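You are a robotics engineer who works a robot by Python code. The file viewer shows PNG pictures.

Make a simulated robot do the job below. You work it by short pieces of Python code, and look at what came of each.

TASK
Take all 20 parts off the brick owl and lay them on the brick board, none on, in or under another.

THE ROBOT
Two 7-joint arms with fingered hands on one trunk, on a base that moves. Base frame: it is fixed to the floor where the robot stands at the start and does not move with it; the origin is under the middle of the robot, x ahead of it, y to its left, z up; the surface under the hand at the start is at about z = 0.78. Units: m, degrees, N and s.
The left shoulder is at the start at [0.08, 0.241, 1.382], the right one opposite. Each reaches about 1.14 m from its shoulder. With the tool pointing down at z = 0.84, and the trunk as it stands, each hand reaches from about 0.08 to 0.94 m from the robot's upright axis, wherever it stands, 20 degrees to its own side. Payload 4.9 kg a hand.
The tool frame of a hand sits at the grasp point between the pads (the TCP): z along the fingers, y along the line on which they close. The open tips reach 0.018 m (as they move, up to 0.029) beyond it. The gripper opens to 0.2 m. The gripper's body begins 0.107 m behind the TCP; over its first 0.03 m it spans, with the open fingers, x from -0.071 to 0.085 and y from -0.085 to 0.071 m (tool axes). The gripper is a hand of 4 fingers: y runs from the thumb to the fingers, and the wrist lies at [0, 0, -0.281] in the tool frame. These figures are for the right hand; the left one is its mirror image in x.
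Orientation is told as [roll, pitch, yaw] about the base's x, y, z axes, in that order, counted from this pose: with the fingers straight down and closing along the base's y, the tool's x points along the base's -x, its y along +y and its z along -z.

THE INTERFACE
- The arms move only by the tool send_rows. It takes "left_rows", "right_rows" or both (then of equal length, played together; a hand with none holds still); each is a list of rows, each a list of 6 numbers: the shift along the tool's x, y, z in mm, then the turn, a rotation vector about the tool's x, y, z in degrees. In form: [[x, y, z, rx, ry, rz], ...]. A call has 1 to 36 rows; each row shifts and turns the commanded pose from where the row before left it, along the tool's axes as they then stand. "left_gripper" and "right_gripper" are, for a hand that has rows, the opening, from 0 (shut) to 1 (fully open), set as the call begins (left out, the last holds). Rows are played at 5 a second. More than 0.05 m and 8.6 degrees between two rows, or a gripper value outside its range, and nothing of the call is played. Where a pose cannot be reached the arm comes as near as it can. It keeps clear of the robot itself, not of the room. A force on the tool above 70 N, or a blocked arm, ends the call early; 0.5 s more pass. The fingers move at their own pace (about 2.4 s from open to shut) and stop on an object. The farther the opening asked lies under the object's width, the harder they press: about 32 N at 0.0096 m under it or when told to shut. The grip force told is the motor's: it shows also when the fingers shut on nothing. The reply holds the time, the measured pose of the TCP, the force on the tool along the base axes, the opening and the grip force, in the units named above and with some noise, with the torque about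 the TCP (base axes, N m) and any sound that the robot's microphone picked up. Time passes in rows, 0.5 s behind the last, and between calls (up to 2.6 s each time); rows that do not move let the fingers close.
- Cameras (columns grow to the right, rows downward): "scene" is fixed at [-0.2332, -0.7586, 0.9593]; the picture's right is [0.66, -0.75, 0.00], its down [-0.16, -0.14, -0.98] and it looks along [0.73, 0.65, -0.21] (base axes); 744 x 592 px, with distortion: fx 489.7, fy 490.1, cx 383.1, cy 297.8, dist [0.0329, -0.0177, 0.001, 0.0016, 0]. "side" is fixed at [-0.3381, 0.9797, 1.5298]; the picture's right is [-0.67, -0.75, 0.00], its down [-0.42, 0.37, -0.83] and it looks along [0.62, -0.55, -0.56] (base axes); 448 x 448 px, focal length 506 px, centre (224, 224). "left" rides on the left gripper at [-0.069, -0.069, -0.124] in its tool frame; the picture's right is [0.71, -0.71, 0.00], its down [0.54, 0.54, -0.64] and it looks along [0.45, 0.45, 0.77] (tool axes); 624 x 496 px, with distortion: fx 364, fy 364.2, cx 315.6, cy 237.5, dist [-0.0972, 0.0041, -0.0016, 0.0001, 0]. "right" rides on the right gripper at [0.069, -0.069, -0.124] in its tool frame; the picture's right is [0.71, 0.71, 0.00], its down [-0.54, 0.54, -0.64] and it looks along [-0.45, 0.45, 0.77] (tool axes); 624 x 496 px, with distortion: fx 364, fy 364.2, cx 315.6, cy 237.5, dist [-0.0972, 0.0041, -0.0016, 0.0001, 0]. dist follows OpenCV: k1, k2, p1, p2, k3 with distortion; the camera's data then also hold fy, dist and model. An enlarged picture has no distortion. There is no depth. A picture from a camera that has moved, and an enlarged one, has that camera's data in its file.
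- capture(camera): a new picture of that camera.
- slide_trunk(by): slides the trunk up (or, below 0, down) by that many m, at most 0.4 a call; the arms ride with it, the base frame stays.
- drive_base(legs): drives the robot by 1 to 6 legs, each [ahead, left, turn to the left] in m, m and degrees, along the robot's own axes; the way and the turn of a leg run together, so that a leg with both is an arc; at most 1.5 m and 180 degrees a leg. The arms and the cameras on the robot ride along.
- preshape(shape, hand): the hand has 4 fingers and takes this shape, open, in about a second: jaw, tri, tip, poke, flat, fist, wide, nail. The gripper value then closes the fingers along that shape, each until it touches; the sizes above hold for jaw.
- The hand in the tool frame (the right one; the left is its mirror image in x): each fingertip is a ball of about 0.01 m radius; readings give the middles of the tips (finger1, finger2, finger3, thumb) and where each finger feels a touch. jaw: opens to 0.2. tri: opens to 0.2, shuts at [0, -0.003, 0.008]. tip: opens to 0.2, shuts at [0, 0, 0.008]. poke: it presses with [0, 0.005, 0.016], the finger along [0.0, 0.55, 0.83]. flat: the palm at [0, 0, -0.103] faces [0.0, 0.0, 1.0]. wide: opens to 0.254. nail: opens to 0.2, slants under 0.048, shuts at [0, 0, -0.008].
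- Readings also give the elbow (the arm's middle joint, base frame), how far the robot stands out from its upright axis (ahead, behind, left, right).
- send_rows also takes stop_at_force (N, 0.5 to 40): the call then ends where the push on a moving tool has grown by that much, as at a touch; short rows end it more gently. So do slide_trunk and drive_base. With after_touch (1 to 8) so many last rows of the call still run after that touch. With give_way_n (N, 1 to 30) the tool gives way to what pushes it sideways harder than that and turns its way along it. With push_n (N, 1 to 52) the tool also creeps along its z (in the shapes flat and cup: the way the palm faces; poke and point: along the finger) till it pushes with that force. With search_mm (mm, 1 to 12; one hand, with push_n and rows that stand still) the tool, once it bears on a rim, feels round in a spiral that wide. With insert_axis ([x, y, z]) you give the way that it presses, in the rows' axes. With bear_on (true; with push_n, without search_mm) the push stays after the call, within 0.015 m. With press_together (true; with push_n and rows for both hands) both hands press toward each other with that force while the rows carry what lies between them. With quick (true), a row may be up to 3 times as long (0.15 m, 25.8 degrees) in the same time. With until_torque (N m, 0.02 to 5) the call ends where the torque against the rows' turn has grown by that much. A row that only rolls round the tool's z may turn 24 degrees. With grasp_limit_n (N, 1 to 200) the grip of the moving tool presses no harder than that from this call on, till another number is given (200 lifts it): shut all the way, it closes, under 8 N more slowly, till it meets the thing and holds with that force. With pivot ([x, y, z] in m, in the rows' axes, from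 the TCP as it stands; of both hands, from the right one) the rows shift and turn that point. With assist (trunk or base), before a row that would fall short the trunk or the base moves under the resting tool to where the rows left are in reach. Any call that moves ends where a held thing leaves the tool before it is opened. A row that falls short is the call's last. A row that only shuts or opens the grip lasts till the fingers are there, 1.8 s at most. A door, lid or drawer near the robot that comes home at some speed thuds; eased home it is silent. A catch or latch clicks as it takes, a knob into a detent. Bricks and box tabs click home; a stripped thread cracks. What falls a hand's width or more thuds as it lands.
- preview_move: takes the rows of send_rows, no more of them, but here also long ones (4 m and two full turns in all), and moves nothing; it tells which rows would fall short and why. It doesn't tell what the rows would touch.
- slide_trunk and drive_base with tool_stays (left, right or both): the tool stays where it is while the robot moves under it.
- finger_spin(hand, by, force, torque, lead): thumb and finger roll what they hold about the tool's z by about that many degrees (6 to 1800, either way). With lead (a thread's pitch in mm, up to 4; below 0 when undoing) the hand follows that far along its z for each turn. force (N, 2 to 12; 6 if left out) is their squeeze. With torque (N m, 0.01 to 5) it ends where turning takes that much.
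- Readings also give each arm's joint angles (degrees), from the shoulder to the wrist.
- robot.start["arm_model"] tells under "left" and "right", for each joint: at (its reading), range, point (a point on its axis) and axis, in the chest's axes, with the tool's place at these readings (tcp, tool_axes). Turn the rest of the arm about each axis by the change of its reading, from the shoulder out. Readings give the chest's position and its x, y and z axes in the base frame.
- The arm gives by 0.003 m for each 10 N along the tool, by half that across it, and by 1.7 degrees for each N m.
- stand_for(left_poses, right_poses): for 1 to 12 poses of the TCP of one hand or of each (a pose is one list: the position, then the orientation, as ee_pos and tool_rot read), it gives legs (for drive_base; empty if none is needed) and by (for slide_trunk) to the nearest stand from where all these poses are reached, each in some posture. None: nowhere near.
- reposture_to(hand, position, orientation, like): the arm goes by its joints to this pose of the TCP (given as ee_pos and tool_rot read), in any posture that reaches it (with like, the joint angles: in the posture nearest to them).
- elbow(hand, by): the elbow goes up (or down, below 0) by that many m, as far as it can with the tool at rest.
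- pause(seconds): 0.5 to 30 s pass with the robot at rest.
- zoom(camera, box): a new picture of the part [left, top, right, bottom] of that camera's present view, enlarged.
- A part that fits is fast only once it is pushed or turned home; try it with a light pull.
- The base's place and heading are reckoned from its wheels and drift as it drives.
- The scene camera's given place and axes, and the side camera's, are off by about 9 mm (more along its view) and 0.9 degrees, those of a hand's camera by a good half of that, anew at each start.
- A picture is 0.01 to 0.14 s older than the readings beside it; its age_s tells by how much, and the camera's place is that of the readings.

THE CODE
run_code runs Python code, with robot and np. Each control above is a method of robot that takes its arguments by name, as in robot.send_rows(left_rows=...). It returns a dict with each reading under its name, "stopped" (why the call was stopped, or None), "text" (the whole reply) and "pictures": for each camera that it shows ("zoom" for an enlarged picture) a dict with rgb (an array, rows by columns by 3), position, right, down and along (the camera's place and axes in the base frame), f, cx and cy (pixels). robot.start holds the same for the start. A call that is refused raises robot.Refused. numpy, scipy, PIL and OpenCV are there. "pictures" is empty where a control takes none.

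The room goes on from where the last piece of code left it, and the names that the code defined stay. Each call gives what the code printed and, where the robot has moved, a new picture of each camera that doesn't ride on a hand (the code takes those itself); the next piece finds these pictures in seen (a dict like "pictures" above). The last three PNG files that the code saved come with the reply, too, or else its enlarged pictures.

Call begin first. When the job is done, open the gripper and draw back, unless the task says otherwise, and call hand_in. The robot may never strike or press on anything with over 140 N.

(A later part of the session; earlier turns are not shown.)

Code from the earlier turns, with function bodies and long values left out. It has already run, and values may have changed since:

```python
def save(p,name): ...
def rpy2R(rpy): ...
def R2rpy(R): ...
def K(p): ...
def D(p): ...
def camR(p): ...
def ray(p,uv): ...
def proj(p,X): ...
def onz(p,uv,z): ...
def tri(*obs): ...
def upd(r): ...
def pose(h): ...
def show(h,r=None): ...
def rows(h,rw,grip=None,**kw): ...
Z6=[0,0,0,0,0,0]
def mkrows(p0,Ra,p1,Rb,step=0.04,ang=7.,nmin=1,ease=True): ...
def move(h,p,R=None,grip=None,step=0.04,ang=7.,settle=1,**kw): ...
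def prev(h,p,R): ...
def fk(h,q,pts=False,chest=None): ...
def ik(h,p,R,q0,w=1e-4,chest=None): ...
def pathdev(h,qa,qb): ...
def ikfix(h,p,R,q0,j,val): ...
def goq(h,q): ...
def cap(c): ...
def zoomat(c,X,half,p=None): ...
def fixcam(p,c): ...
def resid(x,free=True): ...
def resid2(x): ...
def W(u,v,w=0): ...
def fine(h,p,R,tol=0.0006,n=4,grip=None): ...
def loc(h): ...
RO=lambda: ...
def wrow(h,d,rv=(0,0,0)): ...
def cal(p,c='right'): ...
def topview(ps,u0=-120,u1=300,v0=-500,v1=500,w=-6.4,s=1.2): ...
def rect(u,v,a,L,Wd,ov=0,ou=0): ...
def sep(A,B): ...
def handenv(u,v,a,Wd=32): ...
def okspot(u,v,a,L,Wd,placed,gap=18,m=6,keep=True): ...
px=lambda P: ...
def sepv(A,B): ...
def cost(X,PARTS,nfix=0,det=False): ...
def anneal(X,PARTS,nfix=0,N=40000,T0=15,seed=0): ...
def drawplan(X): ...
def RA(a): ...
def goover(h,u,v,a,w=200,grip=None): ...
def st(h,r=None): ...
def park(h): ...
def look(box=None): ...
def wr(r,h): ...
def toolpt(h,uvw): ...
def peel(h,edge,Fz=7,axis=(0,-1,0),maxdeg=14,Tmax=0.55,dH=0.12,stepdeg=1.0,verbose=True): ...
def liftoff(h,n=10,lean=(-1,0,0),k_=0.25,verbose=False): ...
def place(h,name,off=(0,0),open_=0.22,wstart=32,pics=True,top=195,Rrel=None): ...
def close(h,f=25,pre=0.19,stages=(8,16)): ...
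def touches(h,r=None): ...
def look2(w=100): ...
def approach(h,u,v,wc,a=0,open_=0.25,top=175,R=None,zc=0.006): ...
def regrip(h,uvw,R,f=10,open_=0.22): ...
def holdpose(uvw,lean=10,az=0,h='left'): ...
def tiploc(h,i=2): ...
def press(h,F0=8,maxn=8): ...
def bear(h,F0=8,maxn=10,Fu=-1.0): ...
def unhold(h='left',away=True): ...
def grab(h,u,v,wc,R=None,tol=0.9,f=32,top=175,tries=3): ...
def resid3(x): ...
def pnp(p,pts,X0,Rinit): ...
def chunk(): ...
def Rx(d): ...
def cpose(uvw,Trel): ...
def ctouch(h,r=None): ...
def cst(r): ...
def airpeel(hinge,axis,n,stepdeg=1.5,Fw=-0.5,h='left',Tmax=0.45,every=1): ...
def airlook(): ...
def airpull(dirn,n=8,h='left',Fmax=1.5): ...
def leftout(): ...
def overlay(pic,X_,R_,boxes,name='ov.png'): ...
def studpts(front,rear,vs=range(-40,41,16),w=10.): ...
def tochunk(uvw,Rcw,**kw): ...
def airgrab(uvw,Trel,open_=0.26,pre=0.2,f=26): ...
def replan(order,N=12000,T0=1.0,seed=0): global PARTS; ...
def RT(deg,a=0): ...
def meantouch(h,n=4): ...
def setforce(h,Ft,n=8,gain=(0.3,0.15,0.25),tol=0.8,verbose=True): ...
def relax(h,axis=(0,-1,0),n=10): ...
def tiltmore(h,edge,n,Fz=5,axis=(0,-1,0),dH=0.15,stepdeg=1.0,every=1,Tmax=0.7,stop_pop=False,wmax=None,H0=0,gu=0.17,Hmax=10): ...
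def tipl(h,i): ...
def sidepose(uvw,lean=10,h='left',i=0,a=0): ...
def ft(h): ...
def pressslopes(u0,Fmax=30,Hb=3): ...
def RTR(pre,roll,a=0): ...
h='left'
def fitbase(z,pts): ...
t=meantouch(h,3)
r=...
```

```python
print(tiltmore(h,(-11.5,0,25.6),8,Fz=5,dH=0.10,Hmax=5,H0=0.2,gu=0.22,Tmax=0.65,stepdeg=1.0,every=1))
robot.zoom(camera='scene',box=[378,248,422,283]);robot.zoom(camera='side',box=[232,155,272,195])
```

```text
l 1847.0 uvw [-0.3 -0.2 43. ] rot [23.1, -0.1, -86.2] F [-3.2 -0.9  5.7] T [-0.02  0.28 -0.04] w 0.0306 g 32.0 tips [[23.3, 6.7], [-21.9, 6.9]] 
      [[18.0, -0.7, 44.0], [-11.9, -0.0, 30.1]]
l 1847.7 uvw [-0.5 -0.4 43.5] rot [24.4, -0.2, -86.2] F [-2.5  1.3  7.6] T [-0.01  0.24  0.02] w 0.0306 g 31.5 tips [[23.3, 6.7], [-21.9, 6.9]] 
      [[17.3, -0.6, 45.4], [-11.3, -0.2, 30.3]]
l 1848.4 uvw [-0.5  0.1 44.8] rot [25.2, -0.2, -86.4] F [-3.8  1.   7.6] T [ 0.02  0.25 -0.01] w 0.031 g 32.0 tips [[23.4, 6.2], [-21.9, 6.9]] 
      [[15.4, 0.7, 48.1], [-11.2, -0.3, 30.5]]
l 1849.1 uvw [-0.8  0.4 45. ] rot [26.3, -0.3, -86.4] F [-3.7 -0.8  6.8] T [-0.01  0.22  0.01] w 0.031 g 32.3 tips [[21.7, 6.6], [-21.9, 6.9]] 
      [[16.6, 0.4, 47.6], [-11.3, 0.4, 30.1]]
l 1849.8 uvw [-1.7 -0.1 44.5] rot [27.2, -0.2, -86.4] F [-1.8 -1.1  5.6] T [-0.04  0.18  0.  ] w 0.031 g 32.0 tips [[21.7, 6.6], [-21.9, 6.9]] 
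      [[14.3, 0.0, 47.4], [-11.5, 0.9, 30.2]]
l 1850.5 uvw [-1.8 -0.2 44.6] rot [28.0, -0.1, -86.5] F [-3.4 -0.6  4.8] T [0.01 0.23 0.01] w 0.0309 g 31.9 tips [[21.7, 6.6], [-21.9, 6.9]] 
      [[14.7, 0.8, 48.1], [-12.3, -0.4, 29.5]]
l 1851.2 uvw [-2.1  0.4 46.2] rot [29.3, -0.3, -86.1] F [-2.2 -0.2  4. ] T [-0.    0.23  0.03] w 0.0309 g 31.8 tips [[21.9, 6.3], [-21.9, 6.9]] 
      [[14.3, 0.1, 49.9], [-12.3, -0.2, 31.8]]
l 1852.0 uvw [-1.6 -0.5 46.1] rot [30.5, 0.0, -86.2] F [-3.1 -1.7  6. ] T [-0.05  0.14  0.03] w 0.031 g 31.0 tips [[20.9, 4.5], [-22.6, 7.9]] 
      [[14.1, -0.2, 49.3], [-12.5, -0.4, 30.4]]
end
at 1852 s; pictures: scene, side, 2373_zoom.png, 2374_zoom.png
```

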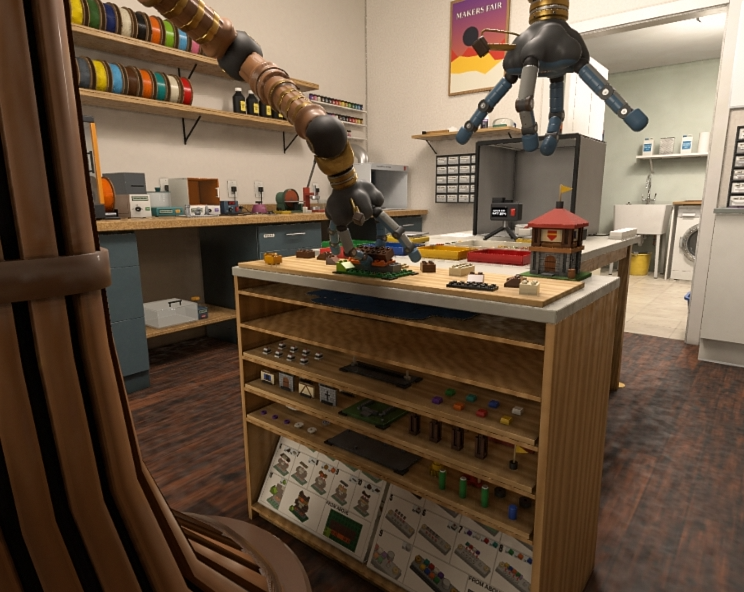

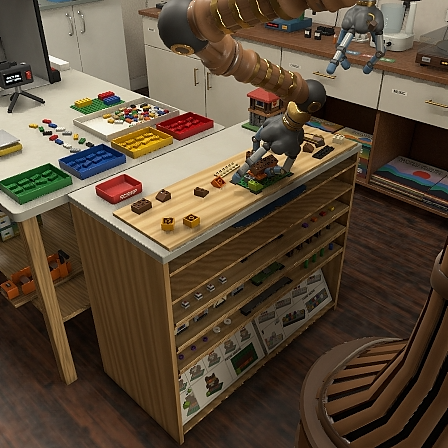

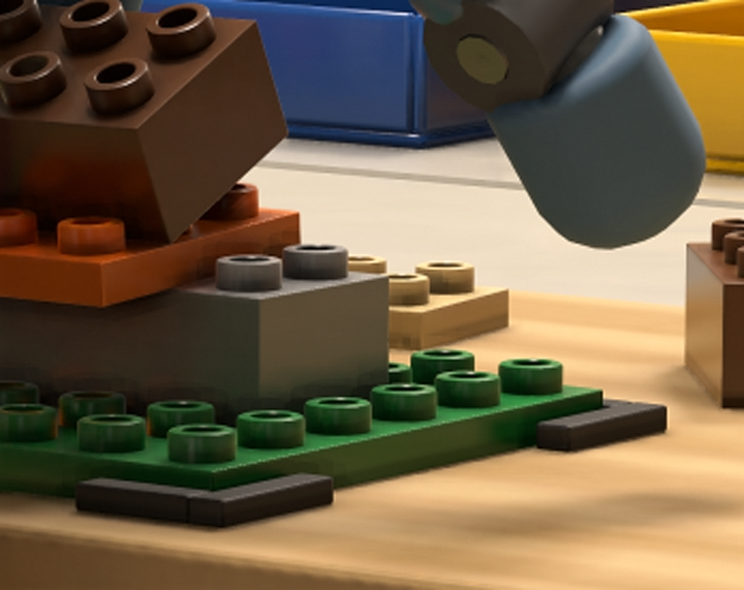

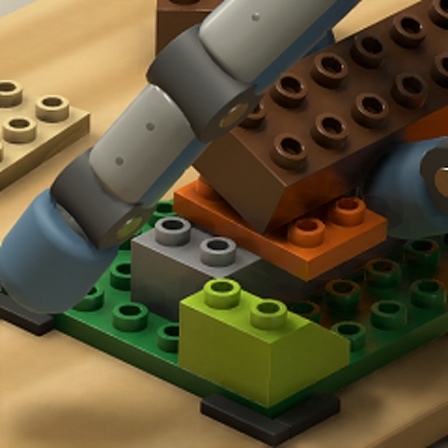

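```python
print(tiltmore(h,(-11.5,0,25.6),7,Fz=2.5,dH=0.10,Hmax=2.5,H0=0.1,gu=0.22,Tmax=0.5,stepdeg=1.3,every=1))
def liftoff2(h,n=8,thr=-0.55):
    "slow lift with a longer force mean; the base is light now"
    r=rows(h,[Z6]*3);F,T=wr(r,h);free=0
    for k in range(n+8):
        d=np.array([-0.3,0,1.3])+np.array([F[0]*0.1,F[1]*0.1,0])
        r=rows(h,[wrow(h,d)]+[Z6]*4);F,T=st(h,r)
        free=free+1 if F[2]<0.8 else 0
        if free>=4 or r['stopped']: break
liftoff2(h)
robot.zoom(camera='scene',box=[345,225,425,289]);robot.zoom(camera='side',box=[225,140,295,210])
```

```text
l 1853.2 uvw [-2.  -1.1 46.3] rot [31.8, -0.2, -86.2] F [-2.  -1.8  4.4] T [-0.03  0.09  0.01] w 0.0309 g 32.2 tips [[21.8, 5.2], [-22.6, 7.9]] 
      [[12.7, -1.7, 49.3], [-12.4, -1.0, 30.7]]
l 1853.9 uvw [-2.8  0.1 47.6] rot [33.3, -0.1, -86.3] F [-0.7 -0.9  3.5] T [-0.01  0.05  0.01] w 0.0305 g 32.0 tips [[20.5, 5.6], [-22.6, 7.9]] 
      [[12.4, -0.4, 51.4], [-12.9, 1.0, 32.8]]
l 1854.7 uvw [-3.3  0.  47.6] rot [34.4, -0.1, -86.3] F [-0.3 -0.2  4.2] T [0.02 0.03 0.02] w 0.0305 g 32.5 tips [[22.2, 4.8], [-22.6, 7.9]] 
      [[11.2, 0.6, 52.2], [-13.0, 0.4, 31.6]]
l 1855.4 uvw [-4.4 -0.5 47.3] rot [35.8, -0.3, -86.3] F [-0.1 -0.   2. ] T [-0.01  0.   -0.02] w 0.0309 g 32.2 tips [[22.2, 4.8], [-22.6, 7.9]] 
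      [[10.7, -0.4, 52.5], [-12.3, -0.5, 31.0]]
l 1856.1 uvw [-5.7 -1.2 47.8] rot [36.9, 0.0, -86.4] F [0.8 0.1 4.2] T [-0.04  0.01 -0.01] w 0.0309 g 32.0 tips [[22.1, 6.1], [-23.2, 7.5]] 
      [[10.2, -1.5, 53.2], [-13.9, -0.6, 32.1]]
l 1856.8 uvw [-6.1 -1.4 47.5] rot [38.4, -0.1, -86.4] F [-1.4  0.8  2.8] T [-0.01  0.04  0.  ] w 0.031 g 31.6 tips [[22.1, 6.1], [-22.2, 7.0]] 
      [[9.9, -0.7, 53.8], [-13.5, -1.4, 30.8]]
l 1857.5 uvw [-6.2 -0.7 46.5] rot [39.5, -0.3, -86.4] F [0.1 0.5 1.7] T [ 0.04  0.02 -0.01] w 0.0309 g 32.2 tips [[22.1, 6.1], [-22.2, 7.0]] 
      [[9.2, -1.0, 53.3], [-13.5, -0.4, 29.8]]
end
l 1859.4 uvw [-6.   1.1 47.5] rot [39.5, -0.3, -86.4] F [ 0.2  0.3 -0.3] T [ 0.03 -0.    0.02] w 0.0309 g 31.7 tips [[21.9, 6.3], [-22.2, 7.0]] 
l 1860.6 uvw [-5.9 -1.5 49. ] rot [39.5, -0.3, -86.4] F [-0.2  0.  -0.1] T [-0.03 -0.02  0.  ] w 0.0309 g 32.3 tips [[21.9, 6.3], [-22.2, 7.0]] 
l 1861.7 uvw [-6.4  0.  50.8] rot [39.5, -0.3, -86.4] F [ 0.1  0.1 -0.4] T [0.   0.   0.03] w 0.0308 g 32.1 tips [[21.8, 5.4], [-22.2, 7.0]] 
l 1862.8 uvw [-5.9  0.2 51.4] rot [39.5, -0.3, -86.4] F [-0.2  0.1 -0. ] T [-0.02  0.04  0.  ] w 0.0308 g 31.6 tips [[21.8, 5.4], [-22.2, 7.0]]
at 1863 s; pictures: scene, side, 2389_zoom.png, 2390_zoom.png
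```

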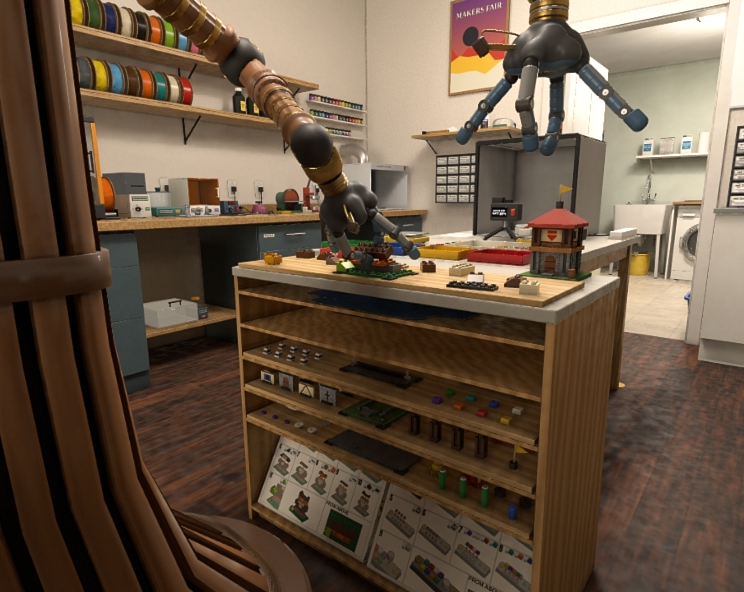

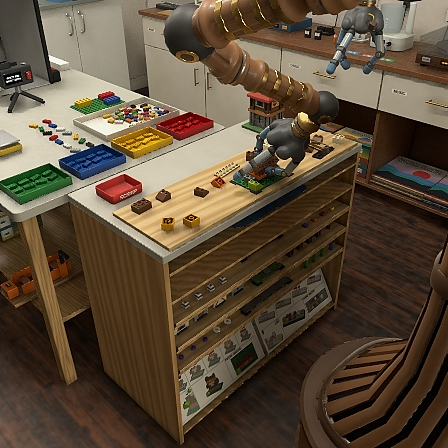

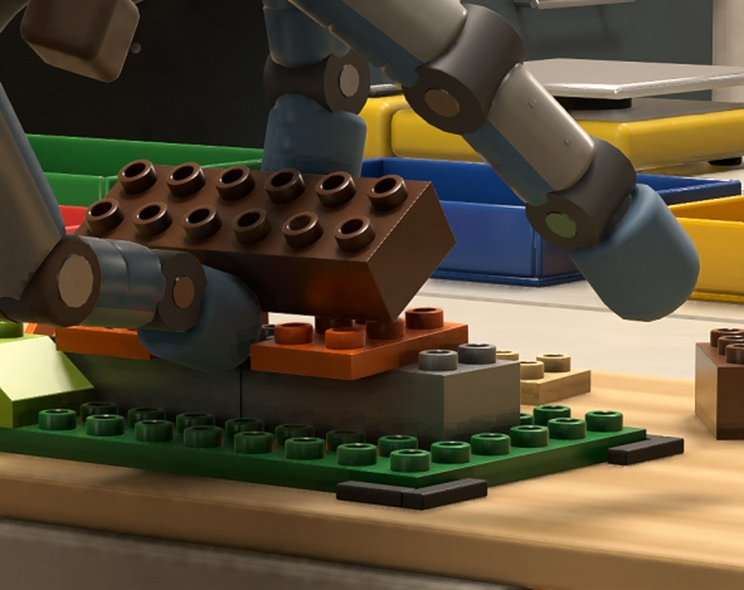

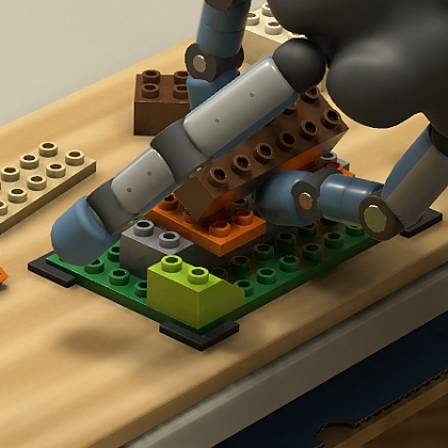

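```python
r=rows(h,[wrow(h,[-1,0,3])]*2+[wrow(h,[-2,0,10])]*3);st(h,r)
place(h,'b26',wstart=34,open_=0.24)
move(h,W(40,250,230),RA(0),settle=2)
robot.zoom(camera='side',box=[110,150,260,300])
```

```text
l 1864.2 uvw [-15.4  -1.   88.9] rot [39.5, -0.2, -86.4] F [-0.1 -0.8  0.5] T [ 0.02 -0.    0.01] w 0.0308 g 31.8 tips [[22.1, 5.6], [-22.2, 7.0]] 
l 1875.0 uvw [ 57.8 316.5  13.1] rot [0.1, 0.1, -107.2] F [-0.3  0.3  1.6] T [ 0.06 -0.01 -0.04] w 0.0313 g 31.7 tips [[22.8, 6.1], [-21.2, 7.8]] ['stopped in row 12 (left hand): the force on the tool changed by as much as was asked; the commanded pose now l']
l 1878.3 uvw [ 56.6 317.3  77.3] rot [-0.1, -0.3, -107.2] F [ 0.9 -0.1  0.4] T [-0.05  0.01 -0.01] w 0.0479 g 0.1 tips [[34.5, 7.4], [-33.8, 8.9]]
at 1882 s; pictures: scene, side, 2402_zoom.png, 2405_zoom.png
```

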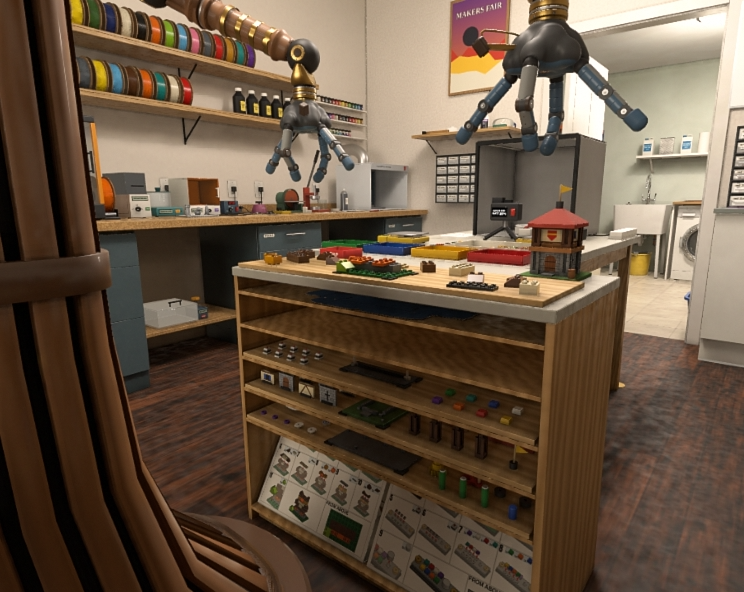

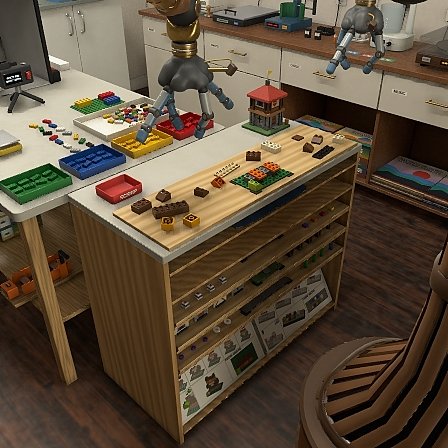

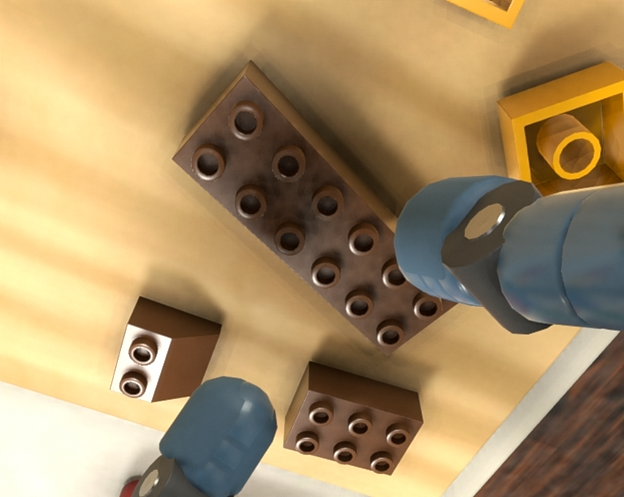

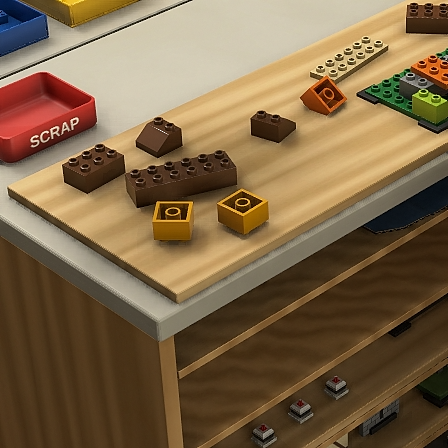

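```python
for g in (0.34,0.25,0.19,0.14,0.11,0.06,0.0):
    r=rows('left',[Z6]*2,grip=g,grasp_limit_n=32);print(g,r['left_grip_width'],ft('left'))
r=rows('left',[Z6],grip=0.3)
park('left')
move('right',W(15,0,170),RA(45),settle=3)
z=zoomat('right',W(0,0,10),170)
```

```text
0.34 0.0685 [[-145.5, -0.2, -13.4], [-0.7, 44.4, 7.9], [145.6, 0.0, -13.2], [0.3, -44.0, 7.4]]
0.25 0.0494 [[-145.5, -0.2, -13.4], [0.3, 34.0, 7.8], [145.1, -0.5, -12.5], [0.0, -35.3, 7.7]]
0.19 0.0385 [[-144.5, -0.2, -11.0], [0.4, 28.5, 8.3], [142.2, 0.1, -8.9], [-0.8, -28.1, 7.2]]
0.14 0.0292 [[-144.5, -0.2, -11.0], [0.0, 21.2, 6.5], [144.6, 0.1, -12.0], [0.2, -21.8, 7.1]]
0.11 0.0218 [[-142.1, 0.3, -10.0], [0.1, 19.6, 8.0], [145.9, 0.6, -12.8], [0.4, -20.6, 7.6]]
0.06 0.0109 [[-142.1, 0.3, -10.0], [0.4, 14.8, 8.3], [145.9, 0.6, -12.8], [-0.5, -15.9, 8.3]]
0.0 0.0 [[-135.0, 0.1, -3.7], [0.3, 7.2, 8.2], [138.7, -0.3, -7.6], [0.6, -6.5, 7.3]]
at 1899 s; pictures: scene, side, 2418_zoom.png
```

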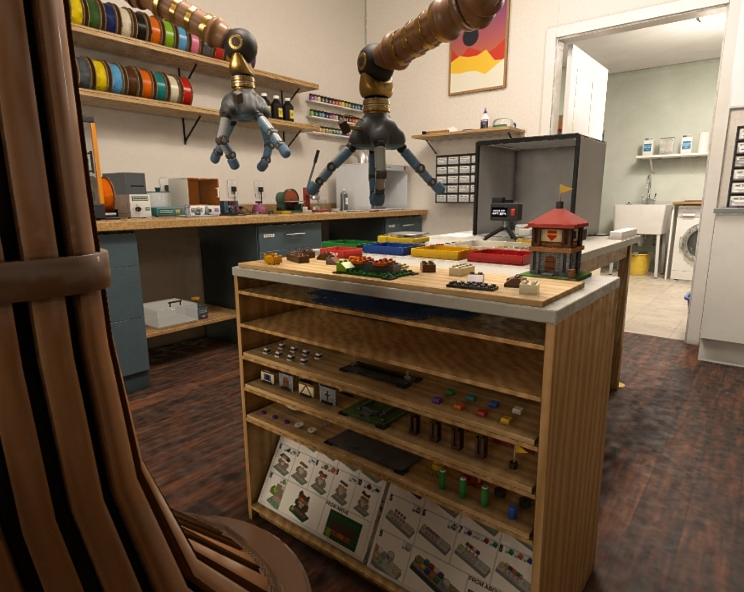

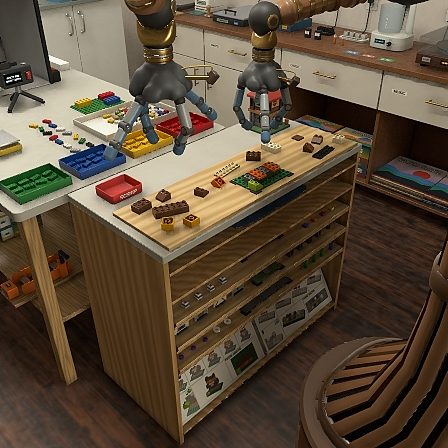

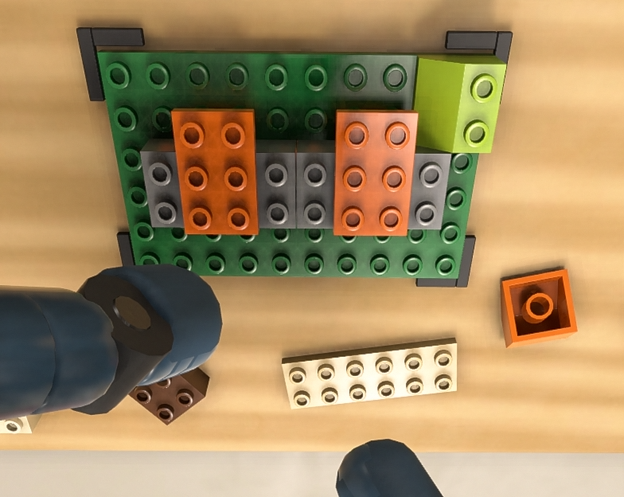

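```python
pts=[((119,75),(-40,-72,3.6)),((158,75),(-40,-56,3.6)),((198,75),(-40,-40,3.6)),((237,76),(-40,-24,3.6)),((277,76),(-40,-8,3.6)),((316,76),(-40,8,3.6)),((355,76),(-40,24,3.6)),((395,76),(-40,40,3.6)),
((483,87),(-40,72,22.8)),((476,134),(-24,72,22.8)),((162,173),(-8,-56,22.8)),((166,212),(8,-56,22.8)),((430,174),(-8,56,22.8)),((425,213),(8,56,22.8)),((277,174),(-8,-8,22.8)),((315,174),(-8,8,22.8)),
((213,264),(40,-40,3.6)),((279,264),(40,-8,3.6)),((347,264),(40,24,3.6)),((412,264),(40,56,3.6)),((445,264),(40,72,3.6))]
Xo,Ro=fitbase(z,pts)
park('right')
h='left'
ok=approach(h,-4,31,22.3,R=RA(0),zc=0.008,open_=0.34,top=150)
r=rows(h,[Z6],grip=0.28)
for g in (5,10):
    r=rows(h,[Z6]*3,grip=0.17,grasp_limit_n=g);st(h,r);print(touches(h,r),ft(h))
print(meantouch(h,3))
robot.zoom(camera='scene',box=[335,235,405,291]);robot.zoom(camera='side',box=[225,140,295,210])
```

```text
rms 0.74
[ 4.9 -1.5 -0.2] [-0.92 -0.2  -0.1 ]
(-48, -80) [-43.2 -81.5  -5.5]
(-48, 80) [-43.   78.5  -8.1]
(48, 80) [53.  78.3 -7.8]
(48, -80) [ 52.8 -81.7  -5.2]
l 1916.1 uvw [-2.5 32.4 30. ] rot [0.0, 0.4, -85.9] F [-0.1  0.1 -0.4] T [ 0.01 -0.01  0.03] w 0.0686 g 0.1 tips [[44.1, 8.6], [-43.8, 8.2]] 
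l 1918.7 uvw [-2.5 32.3 29.8] rot [0.0, 0.4, -85.9] F [-0.1 -0.1  0.1] T [-0.   -0.01 -0.01] w 0.044 g 5.0 tips [[31.2, 8.0], [-32.3, 7.8]] 
[[21.8, 32.6, 21.6], [-26.0, 32.9, 22.2]] [[-129.0, -0.1, 0.3], [0.8, 31.2, 8.0], [130.2, 0.1, -0.4], [-0.3, -32.3, 7.8]]
l 1919.5 uvw [-2.5 32.3 29.8] rot [0.0, 0.4, -85.9] F [ 0.   0.3 -0.2] T [ 0.01 -0.03  0.03] w 0.044 g 9.6 tips [[31.2, 8.0], [-31.3, 8.5]] 
[[21.7, 32.3, 21.8], [-25.6, 31.9, 22.4]] [[-126.1, -0.3, 1.3], [0.8, 31.2, 8.0], [119.1, -0.7, 4.9], [-1.2, -31.3, 8.5]]
[[ 21.   32.7  21.8]
 [-26.4  32.3  22.7]]
at 1920 s; pictures: scene, side, 2437_zoom.png, 2438_zoom.png
```

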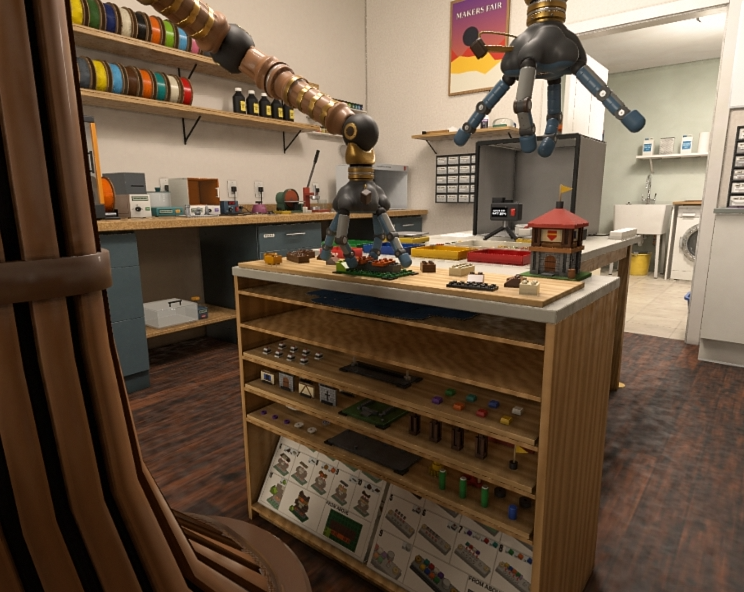

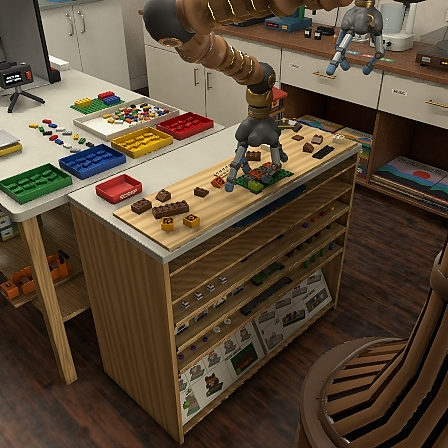

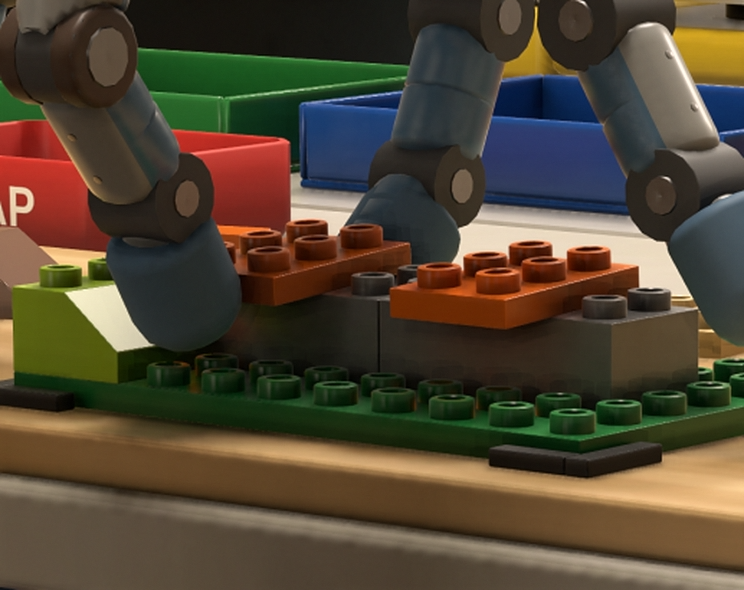

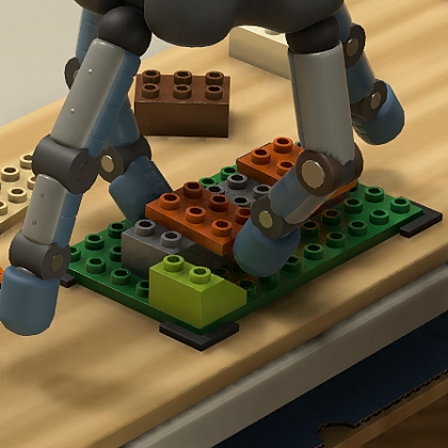

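```python
p,R=holdpose((-110,-120,120),h='right');print(prev('right',p,R)[:200])
r=move('right',p,R,settle=1);st('right',r)
p,R=holdpose((-60,-9,60),h='right');print(prev('right',p,R)[:200])
r=move('right',p,R,step=0.02,settle=2,stop_at_force=4);st('right',r);print(tipl('right',2))
robot.zoom(camera='scene',box=[290,170,440,290])
```

```text
every row is in reach
right fingertips at the last pose, as now bent (base frame): [[0.21, -0.147, 0.867], [0.354, -0.103, 0.873], [0.496, -0.128, 0.919], [0.358, -0.171, 0.872]]
r 1923.8 uvw [-250.6 -120.1   82.5] rot [-0.2, -10.3, 3.5] F [0.4 0.9 0.5] T [ 0.01 -0.01  0.  ] w 0.0486 g 0.0 tips [[33.9, 7.8], [-34.6, 8.0]] 
every row is in reach
right fingertips at the last pose, as now bent (base frame): [[0.251, -0.033, 0.808], [0.395, 0.011, 0.812], [0.537, -0.013, 0.858], [0.399, -0.057, 0.812]]
r 1929.8 uvw [-202.5   -8.8   24.3] rot [0.3, -10.1, 3.7] F [-0.   0.3 -0.1] T [-0.03 -0.03  0.01] w 0.0486 g 0.1 tips [[33.9, 7.8], [-34.6, 8.0]] 
[-60.9  -9.1  62.7]
at 1930 s; pictures: scene, side, 2444_zoom.png
```

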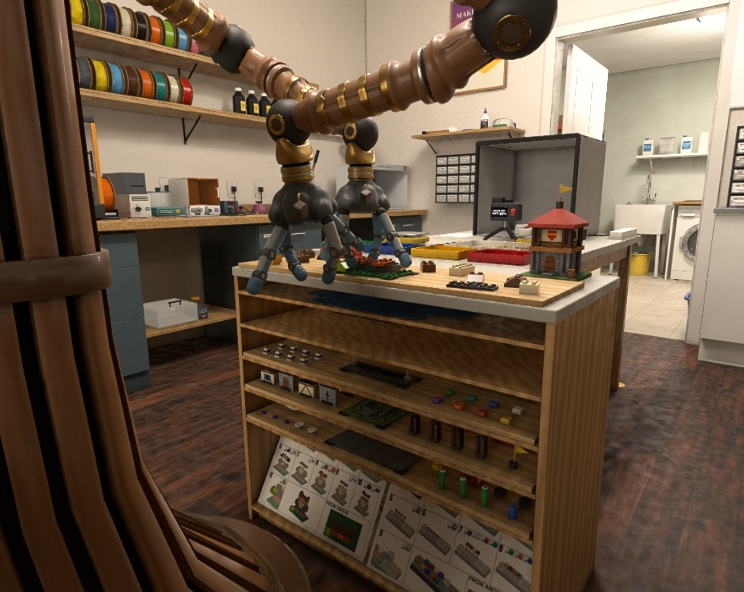

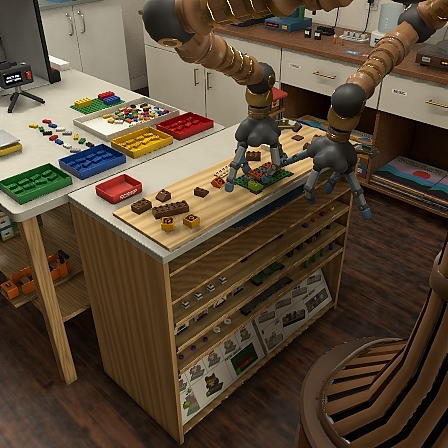

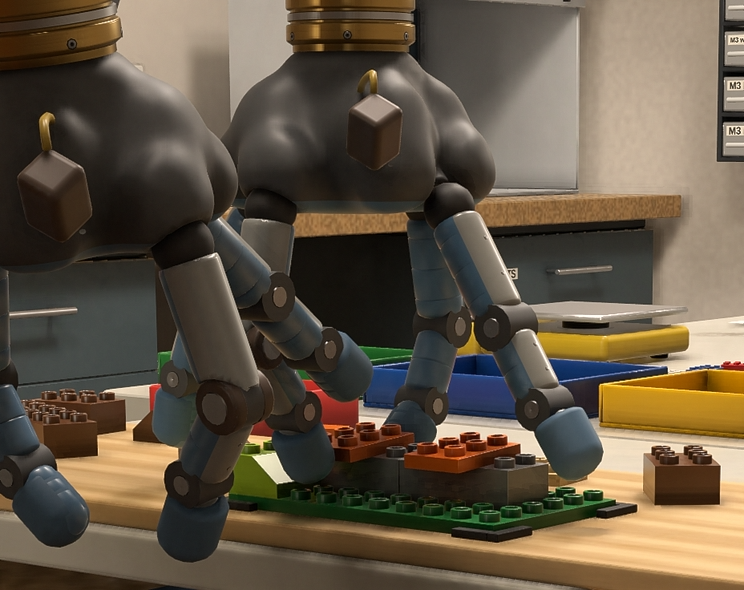

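```python
p,R=holdpose((-39,-7,32),h='right');r=move('right',p,R,step=0.008,settle=2,stop_at_force=3);st('right',r);print(tipl('right',2))
if not r['stopped']:
    press('right',F0=3,maxn=3)
    bear('right',6,maxn=10,Fu=-0.5)
st('left')
robot.zoom(camera='scene',box=[335,235,405,291]);robot.zoom(camera='side',box=[235,145,305,215])
```

```text
r 1932.1 uvw [-178.7   -6.8   -7.5] rot [0.3, -10.1, 3.7] F [0.4 0.1 0. ] T [-0.01 -0.03 -0.02] w 0.0486 g 0.0 tips [[33.9, 7.8], [-34.6, 8.0]] 
[-37.1  -7.1  30.9]
r 1935.0 uvw [-178.8   -6.6  -25.9] rot [0.1, -10.4, 4.1] F [ 0.2 -0.   0.2] T [-0.02 -0.16 -0.06] w 0.0486 g 0.1 tips [[33.9, 7.8], [-34.6, 8.0]] ['stopped in row 12 (right hand): the force on the tool changed by as much as was asked; the commanded pose now ']
   tip [-36.6  -5.9  14.4]
r 1936.0 uvw [-178.9   -6.8  -24.8] rot [-0.1, -11.0, 3.9] F [1.1 0.2 4.3] T [ 0.01 -0.66  0.02] w 0.0486 g 0.1 tips [[33.9, 7.8], [-34.6, 8.0]] 
   tip [-39.6  -6.7  13.4] [[-39.3, -7.9, 6.4]]
r 1939.1 uvw [-178.9   -5.   -27.3] rot [0.1, -11.2, 3.9] F [2.4 0.7 6. ] T [-0.03 -0.69  0.05] w 0.0486 g 0.1 tips [[33.9, 7.8], [-34.6, 8.0]] 
   tip [-38.2  -4.6  15.3] [[-38.9, -5.2, 8.4]]
l 1939.1 uvw [-2.6 32.9 29.7] rot [0.0, 0.3, -85.9] F [-0.8 -0.8  0. ] T [-0.   -0.02 -0.02] w 0.0435 g 10.1 tips [[31.2, 8.0], [-31.3, 8.5]]
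at 1939 s; pictures: scene, side, 2452_zoom.png, 2453_zoom.png
```

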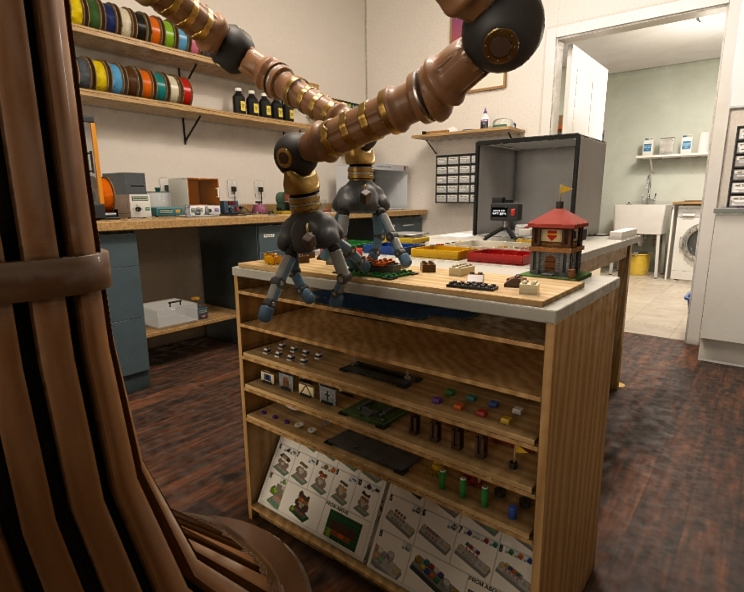

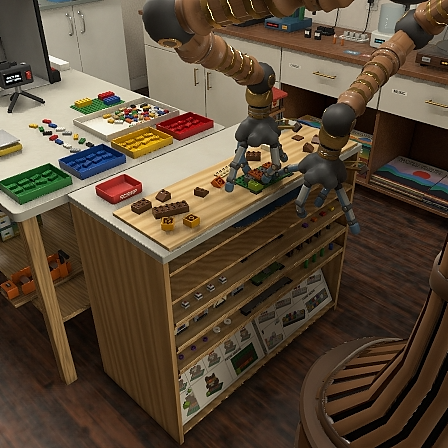

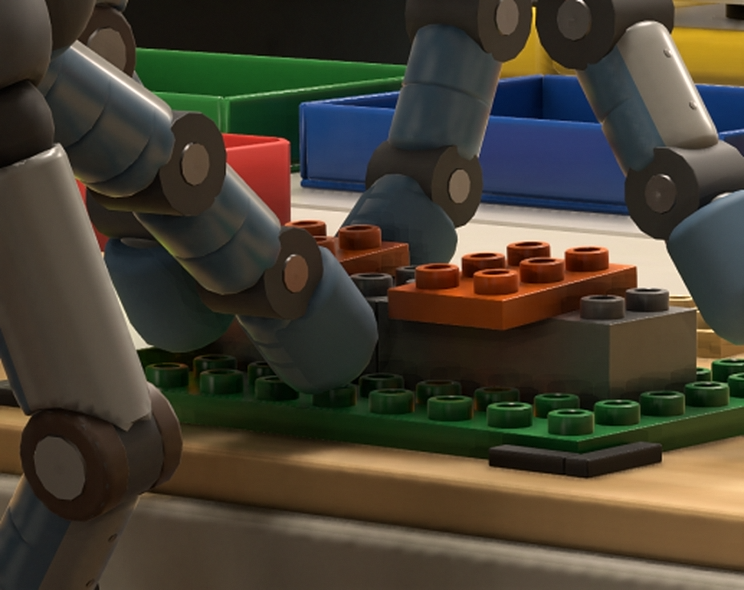

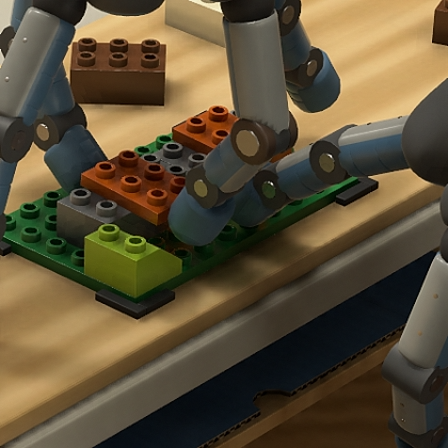

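```python
h='left'
for g in (18,25,32):
    r=rows(h,[Z6]*2,grip=0.0,grasp_limit_n=g);F,T=st(h,r);print('   ',touches(h,r),ft(h))
print(tiltmore(h,(21,32,19.5),10,Fz=0.5,axis=(0,1,0),dH=1.0,gu=0.2,Tmax=0.5,stepdeg=1.3,every=1))
st('right')
robot.zoom(camera='scene',box=[335,235,405,291]);robot.zoom(camera='side',box=[228,145,288,205])
```

```text
l 1940.7 uvw [-2.8 32.6 29.5] rot [0.1, 0.3, -86.0] F [-0.7 -0.4 -0.1] T [-0.   -0.01 -0.05] w 0.0433 g 18.5 tips [[29.4, 7.8], [-29.5, 7.6]] 
    [[21.1, 33.3, 20.9], [-26.6, 32.6, 22.4]] [[-126.7, -0.7, 1.4], [0.0, 29.4, 7.8], [116.5, -0.3, 5.8], [0.2, -29.5, 7.6]]
l 1941.6 uvw [-4.8 31.5 28.6] rot [0.1, 0.3, -86.0] F [-0.4  1.   0.2] T [ 0.03 -0.02 -0.03] w 0.0431 g 25.0 tips [[29.4, 7.8], [-29.9, 7.1]] 
    [[20.4, 31.0, 20.5], [-27.8, 31.5, 21.2]] [[-126.7, -0.7, 1.4], [0.0, 29.4, 7.8], [116.5, -0.3, 5.8], [0.2, -29.9, 7.1]]
l 1942.5 uvw [-4.9 31.5 28.5] rot [0.1, 0.3, -86.0] F [-0.4  1.2  0.3] T [-0.01  0.01 -0.03] w 0.0427 g 32.3 tips [[29.4, 7.8], [-29.2, 6.3]] 
    [[19.1, 31.1, 21.3], [-27.7, 31.4, 21.2]] [[-126.7, -0.7, 1.4], [0.0, 29.4, 7.8], [116.5, -0.3, 5.8], [-0.1, -29.2, 6.3]]
l 1944.2 uvw [-3.5 31.2 29.4] rot [-1.0, -0.1, -85.9] F [-0.5  0.8 -0.2] T [-0.02 -0.11 -0.02] w 0.0427 g 31.8 tips [[29.4, 7.8], [-30.0, 6.7]] 
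      [[20.2, 31.6, 22.5], [-27.2, 30.4, 23.1]]
l 1944.9 uvw [-3.4 31.2 29.8] rot [-2.2, 0.2, -86.0] F [-1.3  1.   0.2] T [-0.02 -0.11 -0.03] w 0.0427 g 32.1 tips [[29.3, 7.7], [-30.0, 6.7]] 
      [[19.9, 31.3, 21.8], [-26.0, 31.9, 23.5]]
l 1946.1 uvw [-3.1 31.5 29.8] rot [-3.7, 0.1, -86.1] F [1.1 0.5 0.3] T [-0.02 -0.16 -0.01] w 0.0427 g 31.7 tips [[29.8, 8.2], [-29.0, 7.3]] 
      [[20.4, 31.2, 20.4], [-27.1, 31.6, 24.3]]
l 1947.2 uvw [-3.3 31.9 30.3] rot [-5.0, 0.2, -86.1] F [ 0.9 -1.   0.2] T [-0.02 -0.13  0.04] w 0.0427 g 32.6 tips [[29.2, 7.1], [-29.3, 7.6]] 
      [[19.7, 32.0, 20.8], [-26.5, 31.8, 24.5]]
l 1948.3 uvw [-3.9 31.  30.6] rot [-6.1, 0.2, -85.9] F [-0.3 -1.6 -0.4] T [ 0.01 -0.14  0.03] w 0.0427 g 31.8 tips [[29.9, 6.8], [-29.3, 7.6]] 
      [[19.8, 30.9, 19.6], [-27.5, 31.3, 26.1]]
l 1949.4 uvw [-3.4 30.7 30.9] rot [-7.3, 0.1, -86.0] F [-1.3 -0.1 -0.1] T [ 0.   -0.09 -0.05] w 0.0427 g 32.7 tips [[29.7, 7.4], [-29.3, 7.6]] 
      [[19.6, 30.1, 20.2], [-27.5, 30.3, 27.1]]
l 1950.5 uvw [-1.1 32.7 32.8] rot [-8.5, 0.4, -86.1] F [ 1.4 -0.   1. ] T [ 0.01 -0.22 -0.01] w 0.0429 g 31.8 tips [[28.1, 5.9], [-26.3, 6.6]] 
      [[21.3, 32.6, 21.0], [-25.6, 32.7, 30.7]]
l 1951.6 uvw [-1.8 32.7 33. ] rot [-10.2, 0.3, -86.3] F [0.1 0.2 0.8] T [-0.01 -0.13 -0.01] w 0.0429 g 31.7 tips [[28.7, 7.2], [-26.3, 6.6]] 
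      [[19.8, 33.2, 18.9], [-27.0, 32.7, 31.3]]
l 1952.7 uvw [-1.9 32.3 33.8] rot [-11.4, 0.2, -86.2] F [0.9 0.7 0.2] T [-0.   -0.16 -0.02] w 0.0427 g 32.6 tips [[28.7, 7.2], [-25.4, 6.1]] 
      [[20.1, 33.5, 18.3], [-26.8, 32.1, 31.8]]
l 1954.5 uvw [-1.8 31.5 34.6] rot [-12.5, 0.4, -86.2] F [ 1.2 -0.1  1.1] T [ 0.03 -0.23 -0.01] w 0.0426 g 31.7 tips [[28.7, 7.2], [-25.4, 6.1]] 
      [[19.7, 31.8, 16.9], [-26.5, 31.3, 33.5]]
end
r 1954.5 uvw [-177.9   -7.3  -28. ] rot [0.0, -11.2, 4.0] F [ 0.5 -0.2  5.5] T [ 0.01 -0.73  0.03] w 0.0486 g 0.0 tips [[33.9, 7.8], [-34.6, 8.0]]
at 1955 s; pictures: scene, side, 2469_zoom.png, 2470_zoom.png
```

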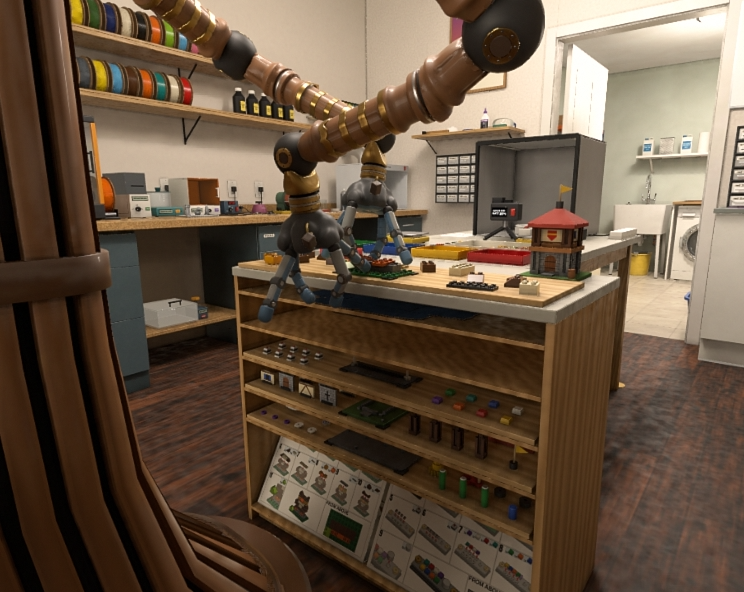

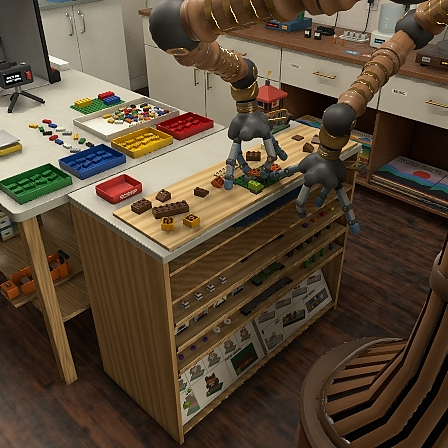

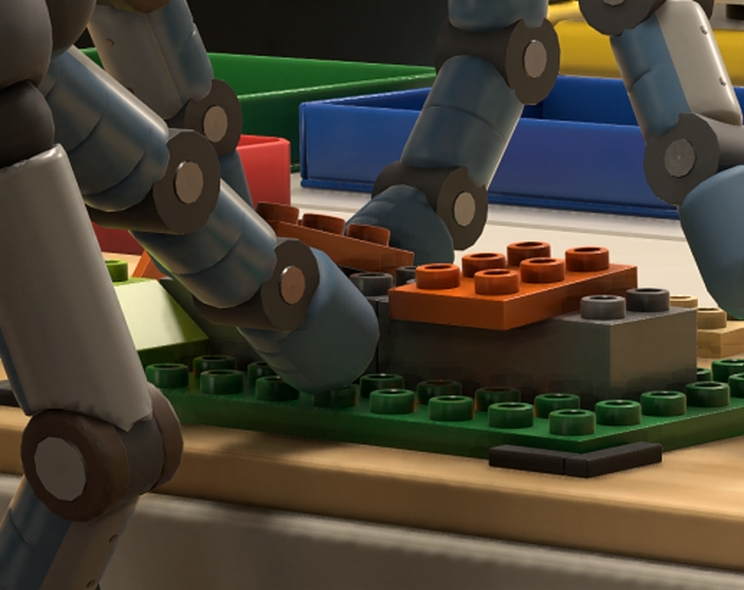

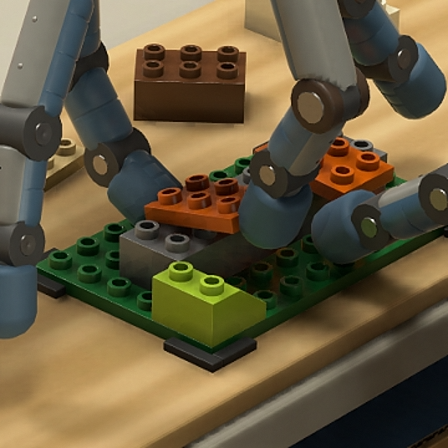

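```python
r=rows(h,[Z6]*2,grip=0.33);st(h,r);print(touches(h,r))
robot.zoom(camera='scene',box=[345,243,390,279]);robot.zoom(camera='side',box=[235,155,275,195])
z=zoomat('left',W(0,32,25),140)
```

```text
l 1956.2 uvw [-1.9 32.6 35.6] rot [-12.8, 0.5, -86.2] F [ 0.5 -0.2  0.9] T [ 0.03 -0.02 -0.04] w 0.0672 g 0.0 tips [[43.4, 7.8], [-42.8, 7.9]] 
None
at 1956 s; pictures: scene, side, 2473_zoom.png, 2474_zoom.png, 2476_zoom.png
```

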